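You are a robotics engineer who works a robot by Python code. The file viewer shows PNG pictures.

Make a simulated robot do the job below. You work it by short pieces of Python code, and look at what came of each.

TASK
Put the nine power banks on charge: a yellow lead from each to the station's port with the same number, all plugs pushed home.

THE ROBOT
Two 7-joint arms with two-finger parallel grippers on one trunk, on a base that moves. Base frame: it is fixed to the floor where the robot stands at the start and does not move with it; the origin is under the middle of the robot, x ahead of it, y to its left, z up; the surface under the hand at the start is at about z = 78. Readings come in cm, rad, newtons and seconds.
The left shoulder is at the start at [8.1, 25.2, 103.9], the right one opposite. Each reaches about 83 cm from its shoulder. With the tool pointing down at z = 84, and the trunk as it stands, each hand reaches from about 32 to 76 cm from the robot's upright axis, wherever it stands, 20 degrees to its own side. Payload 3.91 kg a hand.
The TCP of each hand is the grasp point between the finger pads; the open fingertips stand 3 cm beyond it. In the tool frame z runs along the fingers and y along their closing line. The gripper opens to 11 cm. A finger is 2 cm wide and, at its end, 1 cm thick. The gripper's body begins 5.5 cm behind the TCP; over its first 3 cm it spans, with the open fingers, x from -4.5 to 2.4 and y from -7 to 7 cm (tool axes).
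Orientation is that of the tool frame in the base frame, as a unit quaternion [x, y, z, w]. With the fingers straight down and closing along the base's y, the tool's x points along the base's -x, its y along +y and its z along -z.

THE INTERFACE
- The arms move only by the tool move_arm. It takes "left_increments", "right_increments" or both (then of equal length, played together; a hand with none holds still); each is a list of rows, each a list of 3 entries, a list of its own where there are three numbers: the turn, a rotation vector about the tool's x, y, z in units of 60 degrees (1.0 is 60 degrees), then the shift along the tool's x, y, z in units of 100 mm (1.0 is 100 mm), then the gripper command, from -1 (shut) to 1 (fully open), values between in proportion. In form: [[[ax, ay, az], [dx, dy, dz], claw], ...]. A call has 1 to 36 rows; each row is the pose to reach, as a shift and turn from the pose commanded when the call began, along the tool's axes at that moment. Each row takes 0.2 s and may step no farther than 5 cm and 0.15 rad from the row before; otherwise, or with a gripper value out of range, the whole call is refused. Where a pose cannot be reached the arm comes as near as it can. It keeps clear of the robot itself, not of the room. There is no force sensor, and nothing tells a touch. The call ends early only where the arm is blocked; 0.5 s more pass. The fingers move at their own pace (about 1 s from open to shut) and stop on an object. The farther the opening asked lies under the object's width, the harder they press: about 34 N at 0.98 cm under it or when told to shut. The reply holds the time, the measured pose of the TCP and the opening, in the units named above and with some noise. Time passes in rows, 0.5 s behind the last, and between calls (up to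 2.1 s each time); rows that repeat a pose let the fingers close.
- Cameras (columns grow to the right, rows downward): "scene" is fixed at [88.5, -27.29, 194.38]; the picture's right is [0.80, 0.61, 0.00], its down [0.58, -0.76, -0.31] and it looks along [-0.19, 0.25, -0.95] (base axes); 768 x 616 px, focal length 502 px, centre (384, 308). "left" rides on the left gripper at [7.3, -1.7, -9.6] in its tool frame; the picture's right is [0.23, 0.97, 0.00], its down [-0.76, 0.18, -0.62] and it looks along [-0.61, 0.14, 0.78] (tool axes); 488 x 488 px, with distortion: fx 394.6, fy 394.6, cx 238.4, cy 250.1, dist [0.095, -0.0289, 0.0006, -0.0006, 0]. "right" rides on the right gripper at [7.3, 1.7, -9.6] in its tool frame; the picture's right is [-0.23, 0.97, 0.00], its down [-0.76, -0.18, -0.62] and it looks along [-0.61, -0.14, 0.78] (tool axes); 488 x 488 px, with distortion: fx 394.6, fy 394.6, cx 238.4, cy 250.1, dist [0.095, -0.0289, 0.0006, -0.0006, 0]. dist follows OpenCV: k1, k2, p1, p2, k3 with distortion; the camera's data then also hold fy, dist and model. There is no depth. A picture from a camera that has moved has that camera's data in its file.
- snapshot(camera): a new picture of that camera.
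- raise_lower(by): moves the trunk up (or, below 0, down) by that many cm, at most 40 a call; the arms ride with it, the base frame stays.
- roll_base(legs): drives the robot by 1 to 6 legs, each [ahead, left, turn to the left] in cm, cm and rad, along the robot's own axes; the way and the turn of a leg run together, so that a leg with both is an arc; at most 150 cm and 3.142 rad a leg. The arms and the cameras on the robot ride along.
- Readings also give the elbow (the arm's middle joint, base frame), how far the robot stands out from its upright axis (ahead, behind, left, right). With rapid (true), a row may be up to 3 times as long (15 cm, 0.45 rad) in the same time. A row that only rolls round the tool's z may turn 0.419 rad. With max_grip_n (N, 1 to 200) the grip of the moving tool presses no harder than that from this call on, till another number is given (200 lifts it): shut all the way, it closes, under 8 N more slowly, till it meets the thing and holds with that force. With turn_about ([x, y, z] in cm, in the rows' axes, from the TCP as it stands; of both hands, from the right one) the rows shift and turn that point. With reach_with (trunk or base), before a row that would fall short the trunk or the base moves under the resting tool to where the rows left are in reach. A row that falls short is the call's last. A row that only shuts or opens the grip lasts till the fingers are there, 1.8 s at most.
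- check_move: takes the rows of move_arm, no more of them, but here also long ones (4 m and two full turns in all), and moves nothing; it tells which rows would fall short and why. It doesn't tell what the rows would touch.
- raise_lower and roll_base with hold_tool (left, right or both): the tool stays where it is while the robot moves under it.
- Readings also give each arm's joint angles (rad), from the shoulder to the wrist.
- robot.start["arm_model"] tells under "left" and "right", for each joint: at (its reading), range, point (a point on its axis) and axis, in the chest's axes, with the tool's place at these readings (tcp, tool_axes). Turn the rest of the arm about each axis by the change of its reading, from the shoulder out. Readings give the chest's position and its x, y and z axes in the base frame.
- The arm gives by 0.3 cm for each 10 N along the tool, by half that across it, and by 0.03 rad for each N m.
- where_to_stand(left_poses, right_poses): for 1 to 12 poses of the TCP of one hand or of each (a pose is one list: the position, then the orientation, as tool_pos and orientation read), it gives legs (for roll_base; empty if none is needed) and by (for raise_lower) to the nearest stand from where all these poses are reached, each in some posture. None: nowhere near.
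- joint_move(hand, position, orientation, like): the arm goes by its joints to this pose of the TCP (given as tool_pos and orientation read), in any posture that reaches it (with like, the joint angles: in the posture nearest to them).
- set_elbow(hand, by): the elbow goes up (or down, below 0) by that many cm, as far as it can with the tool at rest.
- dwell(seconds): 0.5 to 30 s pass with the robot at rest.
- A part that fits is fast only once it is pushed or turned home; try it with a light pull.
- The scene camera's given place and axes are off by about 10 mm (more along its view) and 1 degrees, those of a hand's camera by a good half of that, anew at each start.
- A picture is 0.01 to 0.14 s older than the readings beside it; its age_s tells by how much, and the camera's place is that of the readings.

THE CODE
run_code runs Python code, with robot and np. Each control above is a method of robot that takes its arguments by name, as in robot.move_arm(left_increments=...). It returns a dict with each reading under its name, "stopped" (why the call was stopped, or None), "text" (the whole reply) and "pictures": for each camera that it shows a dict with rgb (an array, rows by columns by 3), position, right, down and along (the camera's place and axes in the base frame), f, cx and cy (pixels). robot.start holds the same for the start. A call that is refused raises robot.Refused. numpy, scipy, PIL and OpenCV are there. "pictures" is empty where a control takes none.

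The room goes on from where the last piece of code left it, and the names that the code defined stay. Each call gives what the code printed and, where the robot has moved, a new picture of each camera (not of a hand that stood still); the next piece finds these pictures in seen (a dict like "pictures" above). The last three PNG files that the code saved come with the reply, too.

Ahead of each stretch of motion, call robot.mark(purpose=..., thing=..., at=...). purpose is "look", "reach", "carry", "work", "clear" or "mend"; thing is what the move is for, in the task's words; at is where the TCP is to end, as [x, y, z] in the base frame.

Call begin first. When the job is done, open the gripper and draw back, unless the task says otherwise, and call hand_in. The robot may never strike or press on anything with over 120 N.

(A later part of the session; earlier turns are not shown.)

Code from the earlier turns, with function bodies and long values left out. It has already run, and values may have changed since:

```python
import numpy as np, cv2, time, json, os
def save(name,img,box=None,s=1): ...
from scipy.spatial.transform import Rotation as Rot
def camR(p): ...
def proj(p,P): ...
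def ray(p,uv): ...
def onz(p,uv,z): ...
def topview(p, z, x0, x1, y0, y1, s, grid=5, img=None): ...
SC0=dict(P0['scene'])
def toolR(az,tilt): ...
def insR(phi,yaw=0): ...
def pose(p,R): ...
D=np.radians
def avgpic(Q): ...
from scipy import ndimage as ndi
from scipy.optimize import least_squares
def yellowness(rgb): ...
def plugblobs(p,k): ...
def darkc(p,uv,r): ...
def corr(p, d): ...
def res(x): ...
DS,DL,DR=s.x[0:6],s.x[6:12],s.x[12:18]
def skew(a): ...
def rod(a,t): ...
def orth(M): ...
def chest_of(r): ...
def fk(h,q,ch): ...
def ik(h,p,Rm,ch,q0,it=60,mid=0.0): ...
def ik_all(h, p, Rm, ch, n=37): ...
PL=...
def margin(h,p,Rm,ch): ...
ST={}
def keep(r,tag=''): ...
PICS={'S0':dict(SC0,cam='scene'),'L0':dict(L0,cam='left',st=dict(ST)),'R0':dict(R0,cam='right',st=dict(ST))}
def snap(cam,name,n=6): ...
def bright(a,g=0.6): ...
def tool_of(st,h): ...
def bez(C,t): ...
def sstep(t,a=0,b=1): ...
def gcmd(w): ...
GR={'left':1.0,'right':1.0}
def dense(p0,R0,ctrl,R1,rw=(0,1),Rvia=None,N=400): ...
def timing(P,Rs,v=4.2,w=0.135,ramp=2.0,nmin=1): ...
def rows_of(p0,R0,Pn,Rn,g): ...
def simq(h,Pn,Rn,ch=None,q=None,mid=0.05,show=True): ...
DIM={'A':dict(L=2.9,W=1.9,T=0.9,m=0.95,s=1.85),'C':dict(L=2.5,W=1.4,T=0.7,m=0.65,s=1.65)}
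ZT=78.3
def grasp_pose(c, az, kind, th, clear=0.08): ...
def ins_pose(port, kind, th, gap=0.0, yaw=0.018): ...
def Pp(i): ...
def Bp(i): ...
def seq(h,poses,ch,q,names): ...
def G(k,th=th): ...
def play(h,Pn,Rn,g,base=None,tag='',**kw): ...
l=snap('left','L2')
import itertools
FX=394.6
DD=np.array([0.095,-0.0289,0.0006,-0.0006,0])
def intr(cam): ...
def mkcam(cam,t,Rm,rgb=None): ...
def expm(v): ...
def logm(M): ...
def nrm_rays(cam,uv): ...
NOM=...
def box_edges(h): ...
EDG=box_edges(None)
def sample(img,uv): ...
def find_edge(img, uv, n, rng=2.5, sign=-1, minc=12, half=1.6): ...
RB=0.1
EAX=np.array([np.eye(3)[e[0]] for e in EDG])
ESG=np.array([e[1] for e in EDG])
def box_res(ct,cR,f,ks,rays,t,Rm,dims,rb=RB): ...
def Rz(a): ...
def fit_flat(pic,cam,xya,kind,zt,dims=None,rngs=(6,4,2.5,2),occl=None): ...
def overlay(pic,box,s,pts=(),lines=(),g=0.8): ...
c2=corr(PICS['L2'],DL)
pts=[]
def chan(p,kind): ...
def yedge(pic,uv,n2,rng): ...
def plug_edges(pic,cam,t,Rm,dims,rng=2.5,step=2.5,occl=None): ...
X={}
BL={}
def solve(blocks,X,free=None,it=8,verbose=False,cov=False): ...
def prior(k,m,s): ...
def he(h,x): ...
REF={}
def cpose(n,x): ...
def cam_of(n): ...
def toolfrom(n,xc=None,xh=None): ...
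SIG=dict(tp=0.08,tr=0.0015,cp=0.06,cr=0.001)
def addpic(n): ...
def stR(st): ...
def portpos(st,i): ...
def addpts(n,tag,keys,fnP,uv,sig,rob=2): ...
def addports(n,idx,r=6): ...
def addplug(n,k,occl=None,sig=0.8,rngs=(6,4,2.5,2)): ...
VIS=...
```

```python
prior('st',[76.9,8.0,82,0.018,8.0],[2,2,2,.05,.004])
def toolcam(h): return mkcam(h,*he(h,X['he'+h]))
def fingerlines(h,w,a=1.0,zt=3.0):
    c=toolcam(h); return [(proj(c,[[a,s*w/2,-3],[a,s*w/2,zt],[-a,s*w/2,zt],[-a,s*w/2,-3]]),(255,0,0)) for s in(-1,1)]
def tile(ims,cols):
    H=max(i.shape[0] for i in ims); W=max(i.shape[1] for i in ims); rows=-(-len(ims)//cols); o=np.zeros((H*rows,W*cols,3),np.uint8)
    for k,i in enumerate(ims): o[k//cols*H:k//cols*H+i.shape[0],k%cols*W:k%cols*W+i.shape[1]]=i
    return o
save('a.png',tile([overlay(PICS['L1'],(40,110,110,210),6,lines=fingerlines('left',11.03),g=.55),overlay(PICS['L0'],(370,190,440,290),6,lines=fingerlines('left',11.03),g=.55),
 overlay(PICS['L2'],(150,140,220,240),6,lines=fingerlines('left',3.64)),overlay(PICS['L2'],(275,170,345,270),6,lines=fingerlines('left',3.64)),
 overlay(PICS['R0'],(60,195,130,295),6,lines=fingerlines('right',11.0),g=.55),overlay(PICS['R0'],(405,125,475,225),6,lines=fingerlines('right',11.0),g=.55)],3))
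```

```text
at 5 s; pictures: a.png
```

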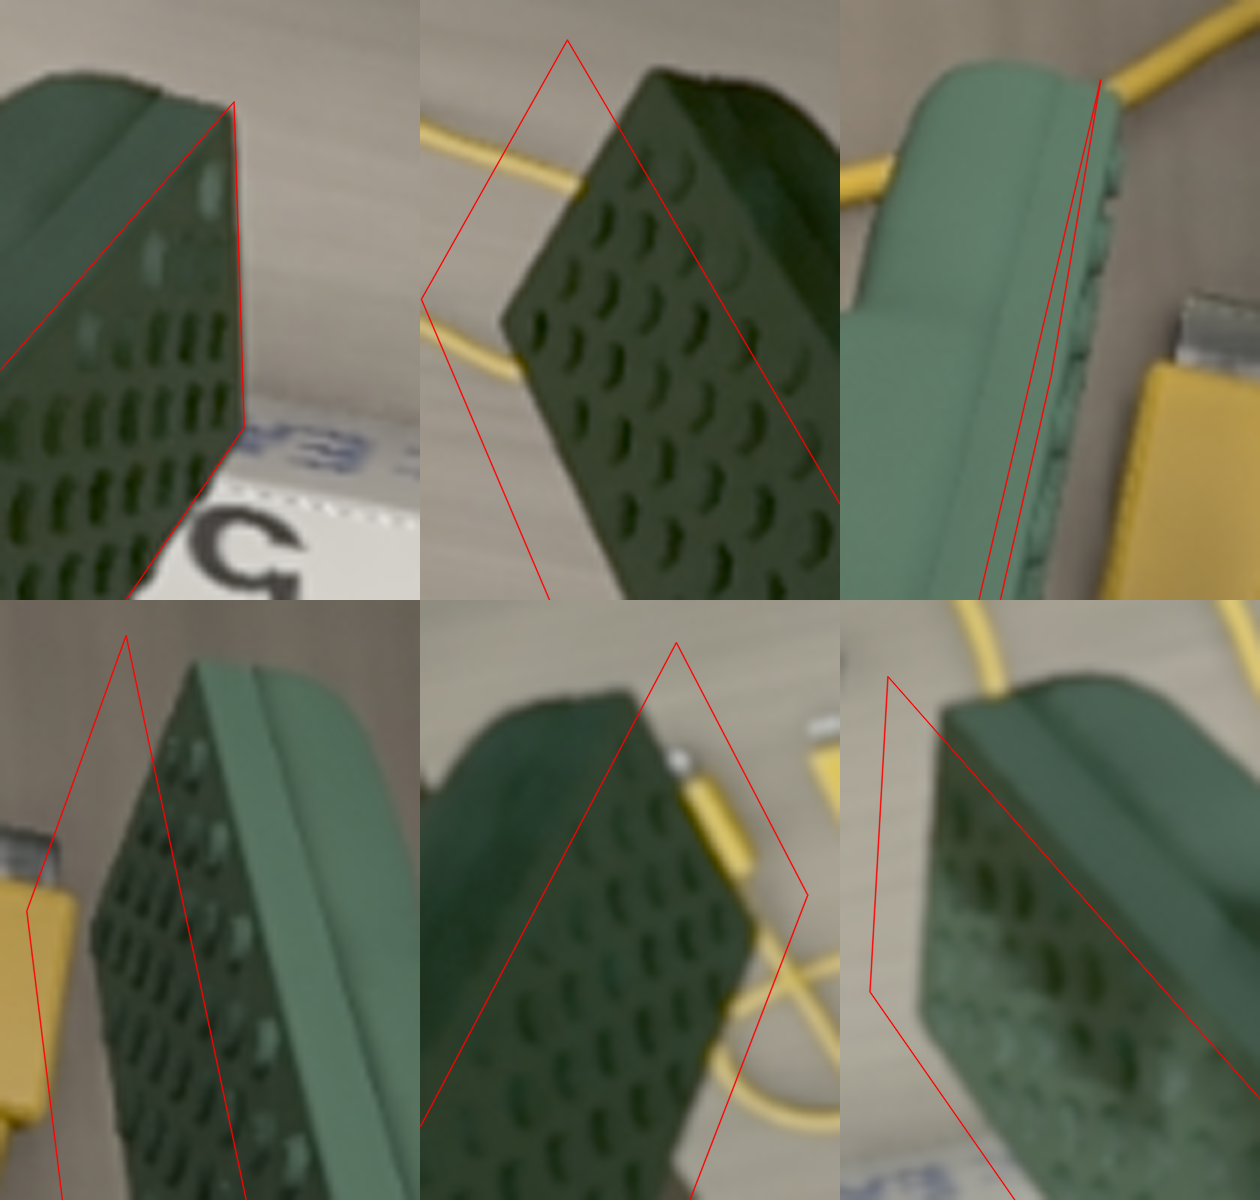

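```python
prior('fg',[1.0,3.0,0.0],[.05,.04,.1])
def addfing(h,tag,w,obs,sig=0.4):
    sg=np.array([o[:2] for o in obs],float); rr=nrm_rays(h,[o[2] for o in obs]); rr=rr[:,:2]/rr[:,2:]
    prior('w'+h+tag,[w],[.03])
    def fn(xh,fg,ww):
        t,Rm=he(h,xh); P=np.c_[sg[:,0]*fg[0],sg[:,1]*(ww[0]+fg[2])/2,np.full(len(sg),fg[1])]; q=(P-t)@Rm
        return ((q[:,:2]/q[:,2:]-rr)*FX/sig).ravel()
    BL['fing',h,tag]=(['he'+h,'fg','w'+h+tag],fn,2)
addfing('left','0',11.02,[(1,-1,(78.25,127.6)),(-1,-1,(80.1,181.25)),(1,1,(408.75,200.4)),(-1,1,(382.6,243.1))])
addfing('left','1',3.62,[(1,-1,(196.4,155.1)),(1,1,(307.6,179.1)),(-1,1,(289.4,224.6))])
addfing('right','0',11.01,[(1,-1,(94.9,209.25)),(-1,-1,(115.75,250.4)),(1,1,(421.25,142.6)),(-1,1,(417.4,193.75))])
def ba(show=('zt','dA','dC','st','heleft','heright','fg'),it=6):
    sd=solve(list(BL.values()),X,cov=True,it=it)
    for k in show: print(k,X[k],sd[k])
    return sd
def resid(kinds=('rd','fing','ports')):
    for k,b in BL.items():
        if k[0] in kinds: print(k,b[1](*[X[a] for a in b[0]]).round(1))
sd=ba(); resid(('rd','fing')); print(X['p2A'],X['p2C'],sd['p2A'])
```

```text
zt [78.127] [0.076]
dA [2.763 1.722 0.804] [0.029 0.027 0.054]
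dC [2.55  1.29  0.733] [0.042 0.029 0.062]
st [77.114  7.844 81.413  0.019  7.999] [0.047 0.057 0.084 0.001 0.004]
heleft [-0.484 -0.018  0.474 -0.    -0.007 -0.007] [0.043 0.025 0.063 0.002 0.001 0.001]
heright [ 0.074 -0.533  0.486  0.     0.004 -0.005] [0.046 0.03  0.062 0.002 0.002 0.001]
fg [0.961 2.984 0.182] [0.007 0.037 0.042]
('rd', 'L0') [-0.5 -1.6 -0.6  0.3 -0.2  0.9  0.3  1.3  0.4 -0.2 -0.  -0.1]
('rd', 'L1') [-0.9 -0.1  0.6 -0.1  0.3 -0.2  0.2  0.2 -0.6 -0.   0.   0.1]
('rd', 'L2') [ 0.1 -0.4 -0.4 -0.8 -0.3 -0.9 -0.1  0.9  0.5  0.6  0.2  0.4]
('rd', 'R0') [ 0.2  0.2  0.6  0.1 -0.2 -0.6  0.6  0.1 -1.  -0.6  0.1  0.3]
('rd', 'R1') [ 0.8 -0.6 -0.6  0.   0.1  0.5 -0.9 -0.6  1.   0.7 -0.  -0.4]
('fing', 'left', '0') [ 0.2  0.2 -0.3  0.6 -0.8  0.3  1.1 -0.3]
('fing', 'left', '1') [ 0.2 -0.5 -1.2  0.3  0.7 -0.5]
('fing', 'right', '0') [-0.9  0.   2.8 -0.5 -0.2 -0.6  0.2  1.1]
[62.395 21.054 -1.787] [58.298 21.88  -1.793] [0.045 0.044 0.01 ]
at 5 s; pictures: none, as the robot has not moved
```

```python
def sync():
    global ZT
    ZT=X['zt'][0]
    for k in 'AC': DIM[k].update(L=X['d'+k][0],W=X['d'+k][1],T=X['d'+k][2])
DIM['A']['s']=1.8; sync()
def est_tool(n): return toolfrom(n)
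def goto(h,ctrl,R1,g,base,tag,rw=(0,1),v=4.2,w=0.135,ramp=2.0,Rvia=None,extra=0,**kw):
    Pn,Rn=timing(*dense(base[0],base[1],ctrl,R1,rw,Rvia),v=v,w=w,ramp=ramp)
    gg=GR[h]+(g-GR[h])*np.minimum(1,np.arange(1,len(Pn)+1)/max(1,0.7*len(Pn)))
    return play(h,Pn,Rn,gg,base=base,tag=tag,**kw)
pg,Rg=grasp_pose(X['p2A'][:2],X['p2A'][2],'A',D(50),0.1)
r=goto('left',[pg+[0,0,6],pg+[0,0,2.5]],Rg,gcmd(3.0),est_tool('L2'),'pre2A',v=3)
l=snap('left','L3'); addpic('L3')
def fing_occl(n,w):
    # True where a world point is hidden by (or close beside) a finger in picture n
    tp,tR=toolfrom(n); c=he(PICS[n]['cam'],X['he'+PICS[n]['cam']])[0]
    def f(P):
        q=(P-tp)@tR; s=np.linspace(0.3,1,40)[:,None]; Q=c+s*(q-c)
        return bool(np.any((np.abs(Q[:,0])<1.08)&(Q[:,2]<3.1)&(np.abs(Q[:,1])>w/2-0.08)&(np.abs(Q[:,1])<w/2+np.where(Q[:,2]>1,1.2,2.2))))
    return f
for rep in range(2):
    o=addplug('L3','2A',fing_occl('L3',3.0)); o2=addplug('L3','2C',fing_occl('L3',3.0)); sd=ba(('zt','dA','dC','heleft','p2A'))
resid(('rd',))
save('a.png',overlay(l,(130,80,400,330),4,[(o[1][:,1:3],(255,0,0))]+([(o2[1][:,1:3],(255,0,0))] if o2 else []),fingerlines('left',3.0+X['fg'][2],X['fg'][0],X['fg'][1])))
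```

```text
pre2A rows 5 t 6.4 pos [63.01 23.24 83.53] err [0.17 0.16 0.11] rot [-0.005 -0.005  0.008] w 3.02 q [1.976, 1.133, -1.576, 1.805, 2.323, -1.119, 1.758] chest [22.37, -0.04, 104.73]
no fit L3 2C
zt [78.141] [0.072]
dA [2.742 1.713 0.803] [0.023 0.018 0.053]
dC [2.546 1.284 0.726] [0.041 0.026 0.061]
heleft [-0.489 -0.027  0.468  0.    -0.007 -0.006] [0.043 0.025 0.06  0.002 0.001 0.001]
p2A [62.39  21.036 -1.791] [0.036 0.04  0.006]
no fit L3 2C
zt [78.141] [0.072]
dA [2.742 1.713 0.803] [0.023 0.018 0.053]
dC [2.546 1.284 0.726] [0.041 0.026 0.061]
heleft [-0.489 -0.027  0.468  0.    -0.007 -0.006] [0.043 0.025 0.06  0.002 0.001 0.001]
p2A [62.39  21.036 -1.791] [0.036 0.04  0.006]
('rd', 'L0') [-0.4 -1.8 -0.4  0.6 -0.3  0.9  0.3  1.4  0.3 -0.5 -0.  -0. ]
('rd', 'L1') [-0.8 -0.2  0.8  0.3  0.2 -0.2  0.1  0.3 -0.8 -0.3  0.   0.1]
('rd', 'L2') [ 0.  -0.6 -0.4 -0.5 -0.3 -0.9 -0.6  0.4  0.4  0.3  0.3  0.4]
('rd', 'R0') [ 0.2  0.2  0.6  0.1 -0.2 -0.6  0.6  0.1 -1.  -0.6  0.1  0.3]
('rd', 'R1') [ 0.8 -0.7 -0.6  0.1  0.1  0.5 -0.9 -0.6  1.1  0.7 -0.  -0.4]
('rd', 'L3') [-1.7 -0.7 -0.5 -2.4  0.3  0.   1.8  1.2  0.4  1.7 -0.2 -0. ]
at 6 s; pictures: scene, left, a.png
```

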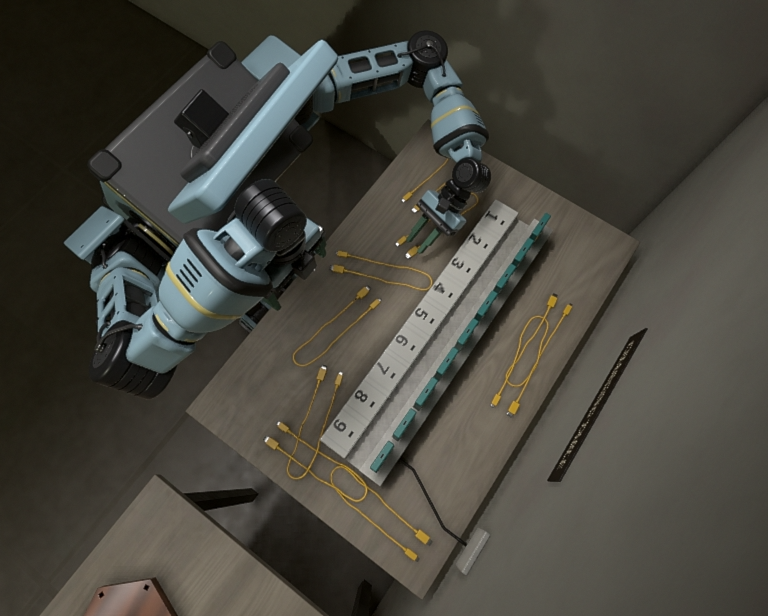

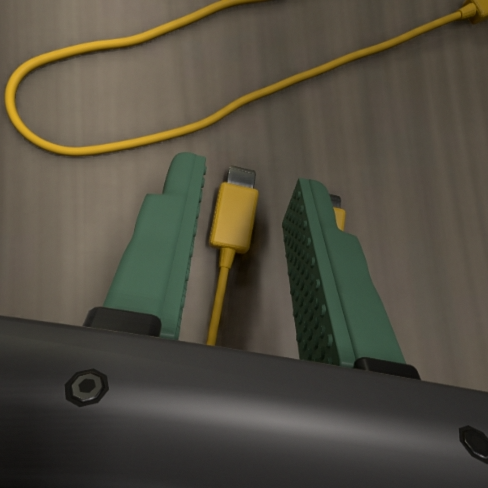

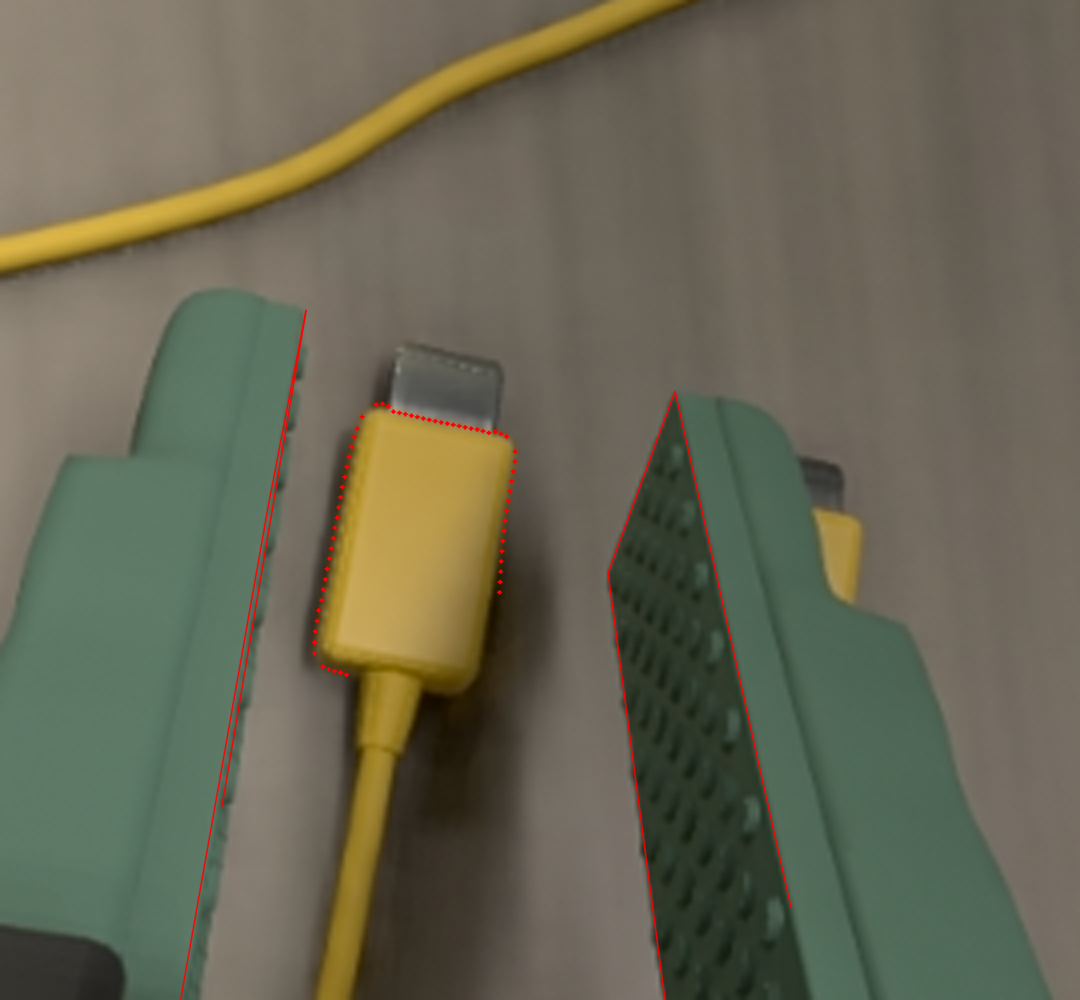

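```python
sync(); pg,Rg=grasp_pose(X['p2A'][:2],X['p2A'][2],'A',D(50),0.1)
b=est_tool('L3'); print(b[0]-pg,logm(b[1]@Rg.T))
r=goto('left',[pg],Rg,gcmd(3.0),b,'down2A',v=1.2)
l=snap('left','L4'); addpic('L4')
for rep in range(2):
    o=addplug('L4','2A',fing_occl('L4',3.0)); sd=ba(('zt','dA','p2A'))
b=est_tool('L4'); sync(); pg,Rg=grasp_pose(X['p2A'][:2],X['p2A'][2],'A',D(50),0.1); print('off',b[0]-pg,logm(b[1]@Rg.T),'corner z',(b[0]+b[1]@[-1,0,3])[2]-ZT, 'in tool',(b[0]+b[1]@[-1,0,3]-pg-Rg@[-1,0,3])@Rz(X['p2A'][2]))
resid(('rd',))
save('a.png',overlay(l,(130,80,400,330),4,[(o[1][:,1:3],(255,0,0))],fingerlines('left',3.0+X['fg'][2],X['fg'][0],X['fg'][1])))
```

```text
[0.028 0.117 2.551] [-0.005 -0.002  0.009]
down2A rows 5 t 7.7 pos [62.87 23.18 81.02] err [0.02 0.11 0.08] rot [-0.007 -0.005  0.001] w 3.02 q [1.925, 1.115, -1.583, 1.778, 2.309, -1.096, 1.709] chest [22.37, -0.04, 104.73]
zt [78.131] [0.071]
dA [2.742 1.716 0.816] [0.02  0.015 0.05 ]
p2A [62.392 21.048 -1.794] [0.031 0.038 0.004]
zt [78.131] [0.071]
dA [2.742 1.716 0.817] [0.02  0.015 0.05 ]
p2A [62.392 21.048 -1.794] [0.031 0.038 0.004]
off [-0.009  0.007  0.035] [-0.006 -0.003  0.002] corner z 0.1447154210144106 in tool [0.01  0.005 0.045]
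('rd', 'L0') [-0.4 -1.8 -0.3  0.9 -0.3  0.9  0.3  1.4  0.2 -0.6 -0.   0. ]
('rd', 'L1') [-0.8 -0.2  0.8  0.5  0.2 -0.2  0.2  0.4 -0.9 -0.5  0.   0.2]
('rd', 'L2') [ 0.1 -0.4 -0.3 -0.2 -0.3 -1.  -0.6  0.6  0.3  0.2  0.3  0.4]
('rd', 'R0') [ 0.2  0.2  0.5  0.1 -0.2 -0.6  0.6  0.1 -1.  -0.6  0.1  0.3]
('rd', 'R1') [ 0.8 -0.6 -0.6  0.1  0.1  0.5 -0.9 -0.6  1.1  0.7 -0.  -0.4]
('rd', 'L3') [-1.7 -0.5 -0.5 -2.2  0.3 -0.   1.8  1.3  0.4  1.5 -0.3  0. ]
('rd', 'L4') [-0.3 -1.1 -0.7 -1.6 -0.   0.2  0.2  0.1  0.7  1.1  0.1 -0.2]
at 8 s; pictures: scene, left, a.png
```

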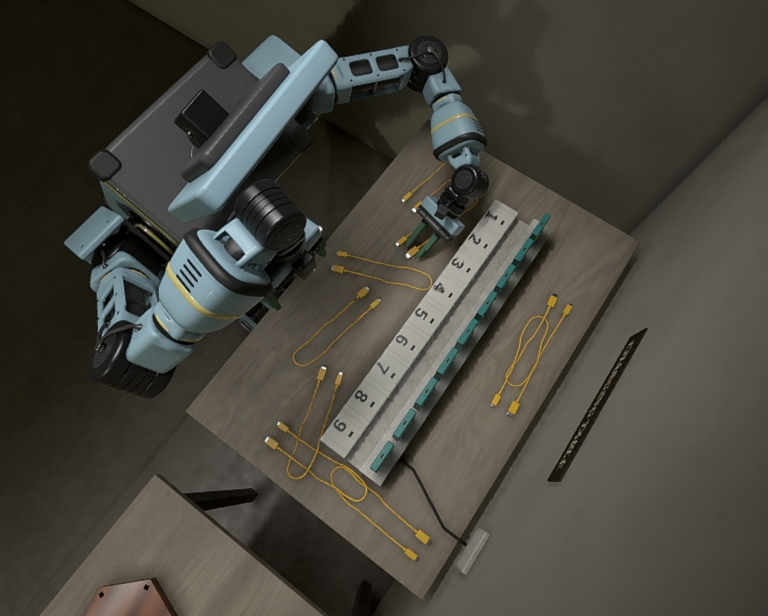

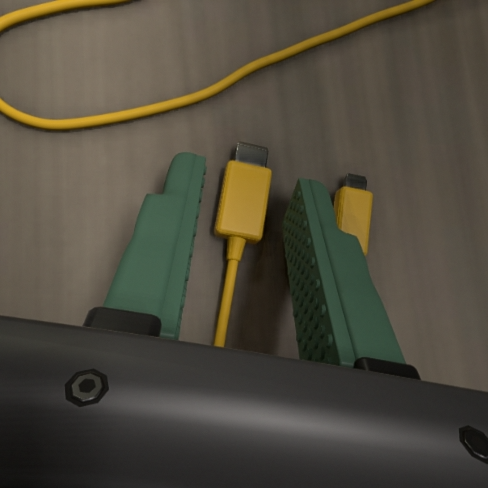

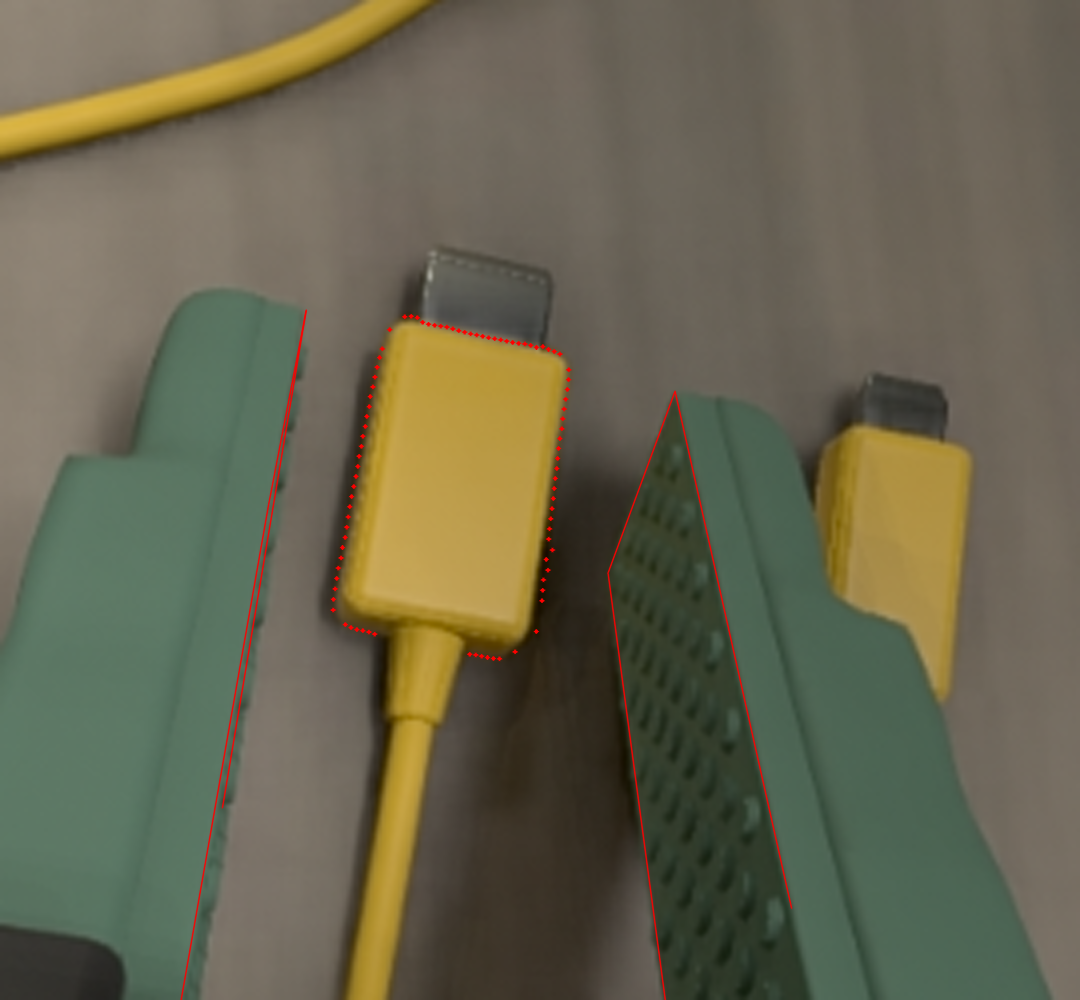

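```python
def grip(h,g,tag='grip',n=1,**kw):
    r=keep(robot.move_arm(**{h+'_increments':[[[0,0,0],[0,0,0],float(g)]]*n},**kw),tag); GR[h]=g
    print(tag,'t',ST['time_s'],'w',ST[h+'_width'],ST[h+'_tool_pos']); return r
r=grip('left',-1)
l=snap('left','L5')
save('a.png',tile([overlay(PICS['L4'],(180,120,320,290),5),overlay(l,(180,120,320,290),5)],2))
```

```text
grip t 8.3 w 1.58 [62.91, 23.13, 81.03]
at 8 s; pictures: scene, left, a.png
```

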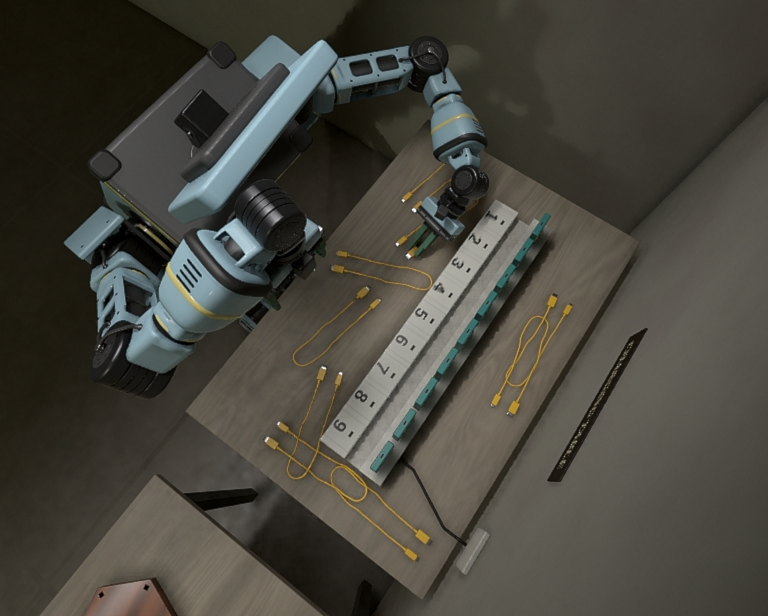

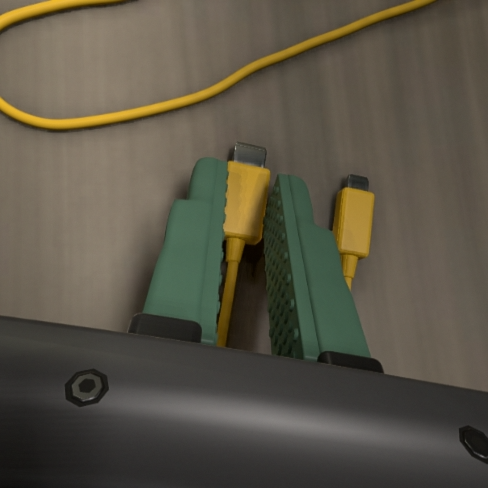

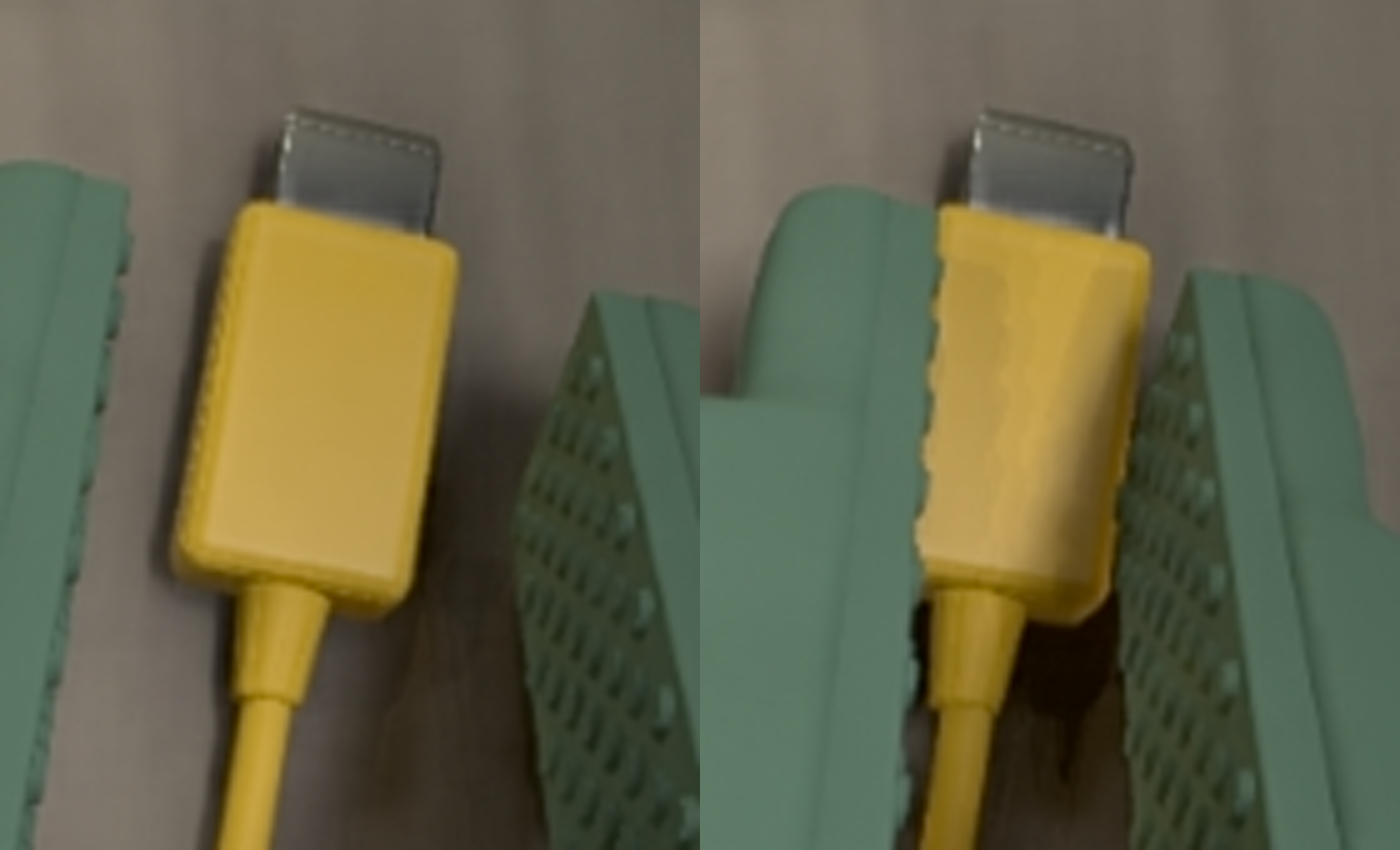

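```python
def inhand_from(n,k):
    tp,tR=toolfrom(n); xp=X['p'+k]; dm=X['d'+k[1]]
    t=(np.array([xp[0],xp[1],X['zt'][0]+dm[2]/2])-tp)@tR; Rm=tR.T@Rz(xp[2])
    d=Rm[:,0].copy(); d[1]=0; d/=np.linalg.norm(d); y=np.array([0,np.sign(Rm[1,1]),0.])
    print('raw in-hand',t,logm(np.c_[d,y,np.cross(d,y)].T@Rm))
    return np.array([t[0],0,t[2]]),np.c_[d,y,np.cross(d,y)]
RINS=np.array([[0,0,-1.],[0,-1,0],[-1,0,0]]).T
def ins_tool(port,Rst,hand,kind,gap):
    # tool pose with the body's front face 'gap' above the port
    t,Rm=hand; Rp=Rst@RINS; c=np.array(port)-Rp[:,0]*(X['d'+kind][0]/2+gap); tR=Rp@Rm.T
    return c-tR@t,tR
HAND=inhand_from('L4','2A'); print(HAND)
pi_,Ri=ins_tool(portpos(X['st'],3),stR(X['st']),HAND,'A',3.5); print(pi_)
b=est_tool('L4')
P,Rs=dense(b[0],b[1],[b[0]+[0,0,10],pi_+[-5,0,6],pi_+[0,0,4],pi_],Ri,rw=(0.08,0.9)); Pn,Rn=timing(P,Rs)
o=simq('left',Pn,Rn)
print(robot.check_move(left_increments=rows_of(b[0],b[1],Pn,Rn,-1))['text'])
robot.mark(purpose='carry',thing='large plug to station port 3',at=[float(v) for v in pi_-[0,0,3.5]])
r=play('left',Pn,Rn,-1,base=b,tag='to3')
l=snap('left','L6'); addpic('L6'); sc=snap('scene','S2',4)
save('a.png',overlay(l,(0,0,488,400),2.5,[(proj(cam_of('L6'),[portpos(X['st'],i) for i in(2,3,4)]),(255,0,0))]))
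save('b.png',bright(sc['rgb']),(360,130,580,330),5)
```

```text
raw in-hand [-0.529  0.004  3.154] [-0.005  0.    -0.002]
(array([-0.529,  0.   ,  3.154]), array([[ 0.639,  0.   ,  0.77 ],
       [ 0.   , -1.   ,  0.   ],
       [ 0.77 ,  0.   , -0.639]]))
[74.38  23.79  88.377]
[62.9 23.1 82. ] [ 1.92  1.12 -1.55  1.79  2.31 -1.12  1.73] err 0.00 mg 0.56 elb [ 41.  54. 100.] wr [66. 37. 94.]
[63.3 23.1 84.8] [ 1.96  1.12 -1.51  1.8   2.29 -1.17  1.78] err 0.00 mg 0.57 elb [ 41.  54. 100.] wr [66. 37. 97.]
[64.  23.2 87. ] [ 2.02  1.1  -1.48  1.8   2.21 -1.24  1.79] err 0.00 mg 0.65 elb [ 41.  54. 101.] wr [ 67.  36. 101.]
[64.7 23.3 88.5] [ 2.06  1.07 -1.46  1.81  2.14 -1.29  1.78] err 0.00 mg 0.71 elb [ 42.  53. 102.] wr [ 67.  35. 103.]
[65.5 23.3 89.5] [ 2.1   1.04 -1.44  1.81  2.06 -1.34  1.75] err 0.00 mg 0.67 elb [ 43.  53. 103.] wr [ 67.  34. 105.]
[66.3 23.4 90.3] [ 2.13  1.02 -1.43  1.81  1.99 -1.38  1.71] err 0.00 mg 0.63 elb [ 44.  52. 103.] wr [ 68.  33. 107.]
[67.1 23.4 90.9] [ 2.15  0.99 -1.43  1.82  1.91 -1.41  1.67] err 0.00 mg 0.60 elb [ 44.  52. 104.] wr [ 67.  31. 108.]
[67.8 23.5 91.4] [ 2.18  0.97 -1.43  1.83  1.83 -1.43  1.63] err 0.00 mg 0.58 elb [ 45.  51. 104.] wr [ 67.  30. 109.]
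[68.6 23.6 91.7] [ 2.19  0.96 -1.43  1.85  1.74 -1.44  1.58] err 0.00 mg 0.57 elb [ 45.  51. 105.] wr [ 67.  29. 110.]
[69.4 23.6 91.9] [ 2.21  0.94 -1.44  1.87  1.66 -1.45  1.53] err 0.00 mg 0.56 elb [ 46.  50. 105.] wr [ 66.  28. 110.]
[70.1 23.6 92. ] [ 2.22  0.93 -1.45  1.89  1.57 -1.45  1.48] err 0.00 mg 0.56 elb [ 46.  50. 105.] wr [ 66.  27. 110.]
[70.8 23.7 92. ] [ 2.22  0.92 -1.46  1.92  1.47 -1.44  1.43] err 0.00 mg 0.57 elb [ 46.  50. 105.] wr [ 65.  26. 110.]
[71.6 23.7 91.9] [ 2.22  0.92 -1.47  1.95  1.37 -1.43  1.38] err 0.00 mg 0.56 elb [ 46.  50. 105.] wr [ 64.  25. 109.]
[72.3 23.7 91.7] [ 2.22  0.92 -1.49  1.98  1.27 -1.41  1.34] err 0.00 mg 0.53 elb [ 46.  50. 105.] wr [ 64.  25. 109.]
[73.  23.8 91.2] [ 2.2   0.92 -1.51  2.01  1.15 -1.38  1.29] err 0.00 mg 0.50 elb [ 46.  50. 105.] wr [ 63.  24. 107.]
[73.7 23.8 90.6] [ 2.18  0.92 -1.53  2.05  1.03 -1.35  1.25] err 0.00 mg 0.47 elb [ 46.  50. 104.] wr [ 62.  24. 106.]
[74.3 23.8 89.4] [ 2.15  0.92 -1.55  2.06  0.93 -1.32  1.23] err 0.00 mg 0.46 elb [ 46.  50. 103.] wr [ 62.  24. 104.]
[74.4 23.8 88.4] [ 2.12  0.92 -1.54  2.05  0.9  -1.31  1.23] err 0.00 mg 0.46 elb [ 46.  50. 103.] wr [ 62.  24. 103.]
every row is in reach
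to3 rows 18 t 12.4 pos [74.56 23.69 88.2 ] err [ 0.18 -0.1  -0.18] rot [ 0.012 -0.001 -0.005] w 1.58 q [2.264, 0.902, -1.754, 2.044, 0.916, -1.22, 1.304] chest [22.28, 0.21, 105.64]
at 12 s; pictures: scene, left, a.png, b.png
```

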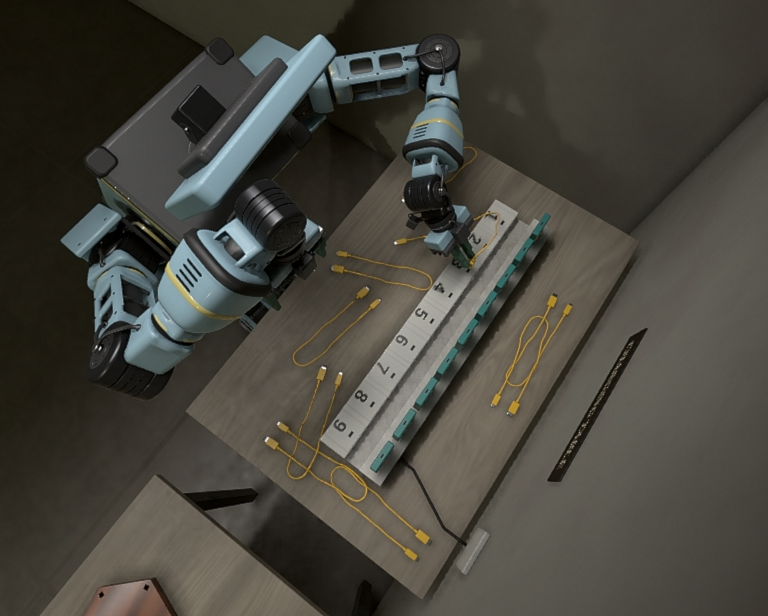

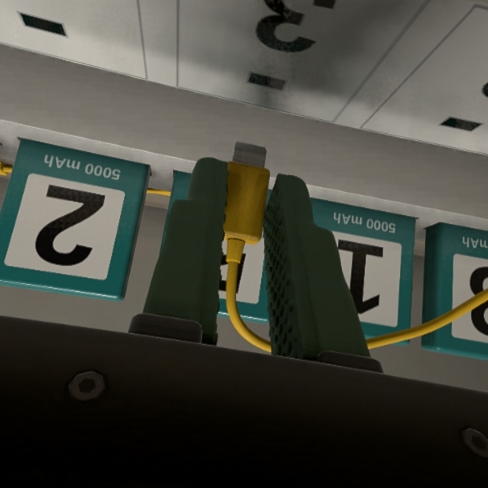

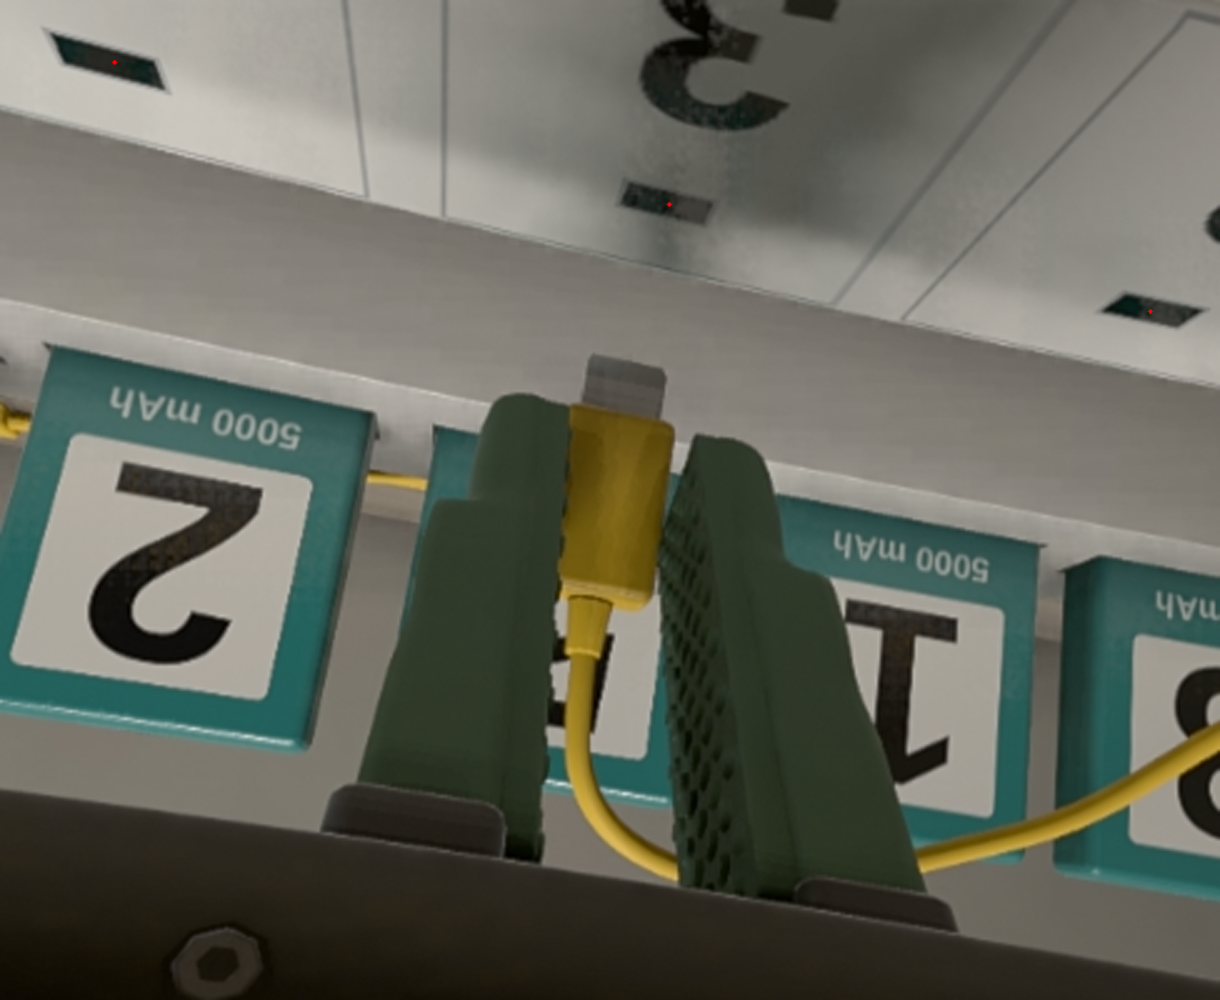

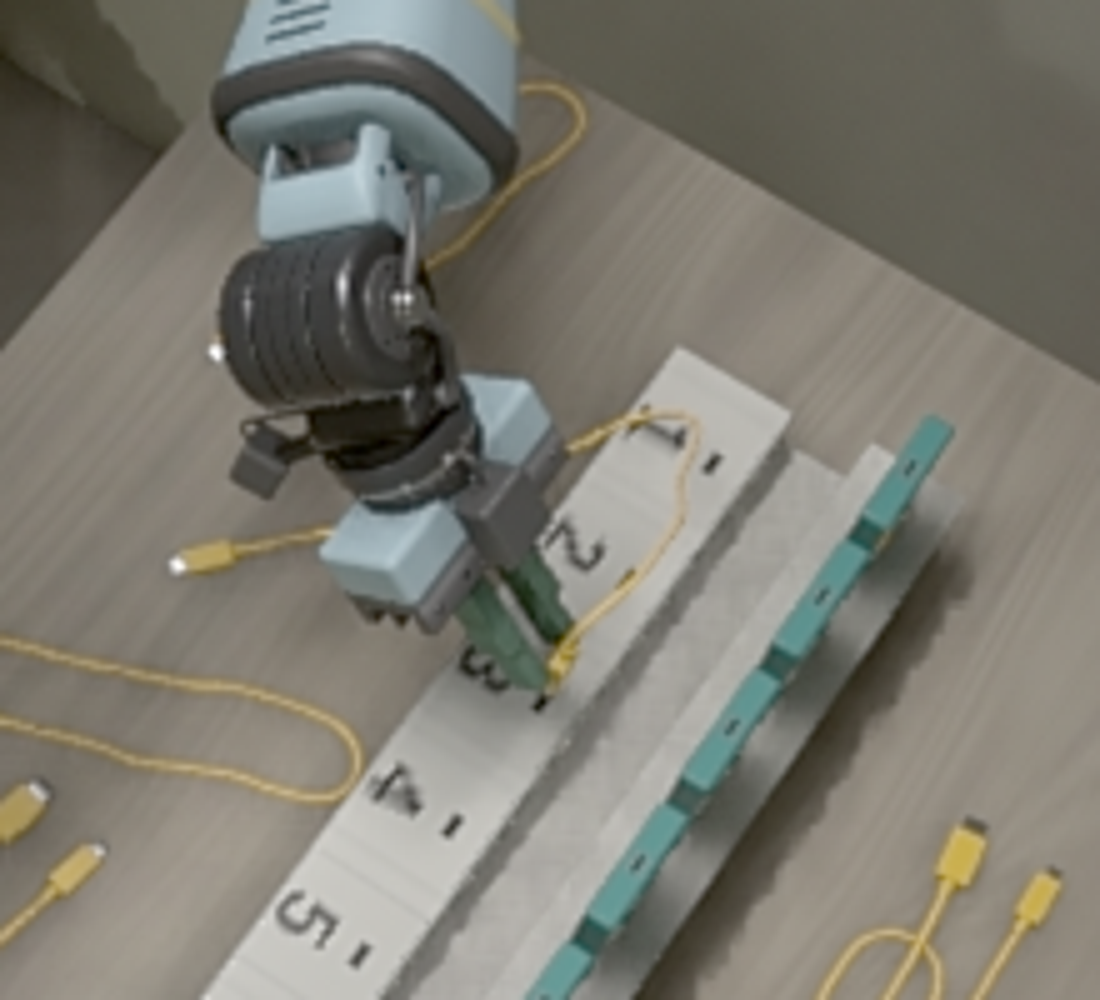

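```python
save('a.png',tile([overlay(l,(10,0,80,45),9),overlay(l,(232,58,302,103),9),overlay(l,(418,100,488,145),9),overlay(l,(215,130,285,175),9)],2))
c6=cam_of('L6')
def planeview(pic,cam,o,u,v,ur,vr,s):
    us=np.arange(ur[0],ur[1],1/s); vs=np.arange(vr[0],vr[1],1/s); U,V=np.meshgrid(us,vs)
    uv=proj(cam,np.array(o)+U.ravel()[:,None]*u+V.ravel()[:,None]*v).reshape(U.shape+(2,)).astype(np.float32)
    im=np.ascontiguousarray(cv2.remap(bright(pic['rgb'],0.8),uv[...,0],uv[...,1],cv2.INTER_CUBIC))
    for a in np.arange(np.ceil(ur[0]),ur[1]):
        cv2.putText(im,'%g'%a,(int((a-ur[0])*s)-5,12),0,0.4,(0,255,255),1)
        for b_ in np.arange(np.ceil(vr[0]),vr[1]): cv2.circle(im,(int(round((a-ur[0])*s)),int(round((b_-vr[0])*s))),1,(255,0,0),-1)
    for b_ in np.arange(np.ceil(vr[0]),vr[1]): cv2.putText(im,'%g'%b_,(2,int((b_-vr[0])*s)+4),0,0.4,(0,255,255),1)
    return im
Rs_=stR(X['st'])
save('b.png',np.vstack([planeview(l,c6,portpos(X['st'],3),-Rs_[:,1],-Rs_[:,0],(-10,10),(-3,6),64),planeview(PICS['L1'],cam_of('L1'),portpos(X['st'],3),-Rs_[:,1],-Rs_[:,0],(-10,10),(-3,6),64)]))
save('c.png',np.vstack([planeview(q,c,portpos(X['st'],3)+Rs_[:,0]*7.7,-Rs_[:,1],np.array([0,0,-1.]),(-20,14),(-10,0),38) for q,c in((l,c6),(PICS['L1'],cam_of('L1')))]+[planeview(PICS['R0'],cam_of('R0'),portpos(X['st'],7)+Rs_[:,0]*7.7,-Rs_[:,1],np.array([0,0,-1.]),(-14,20),(-10,0),38)]))
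```

```text
at 12 s; pictures: a.png, b.png, c.png
```

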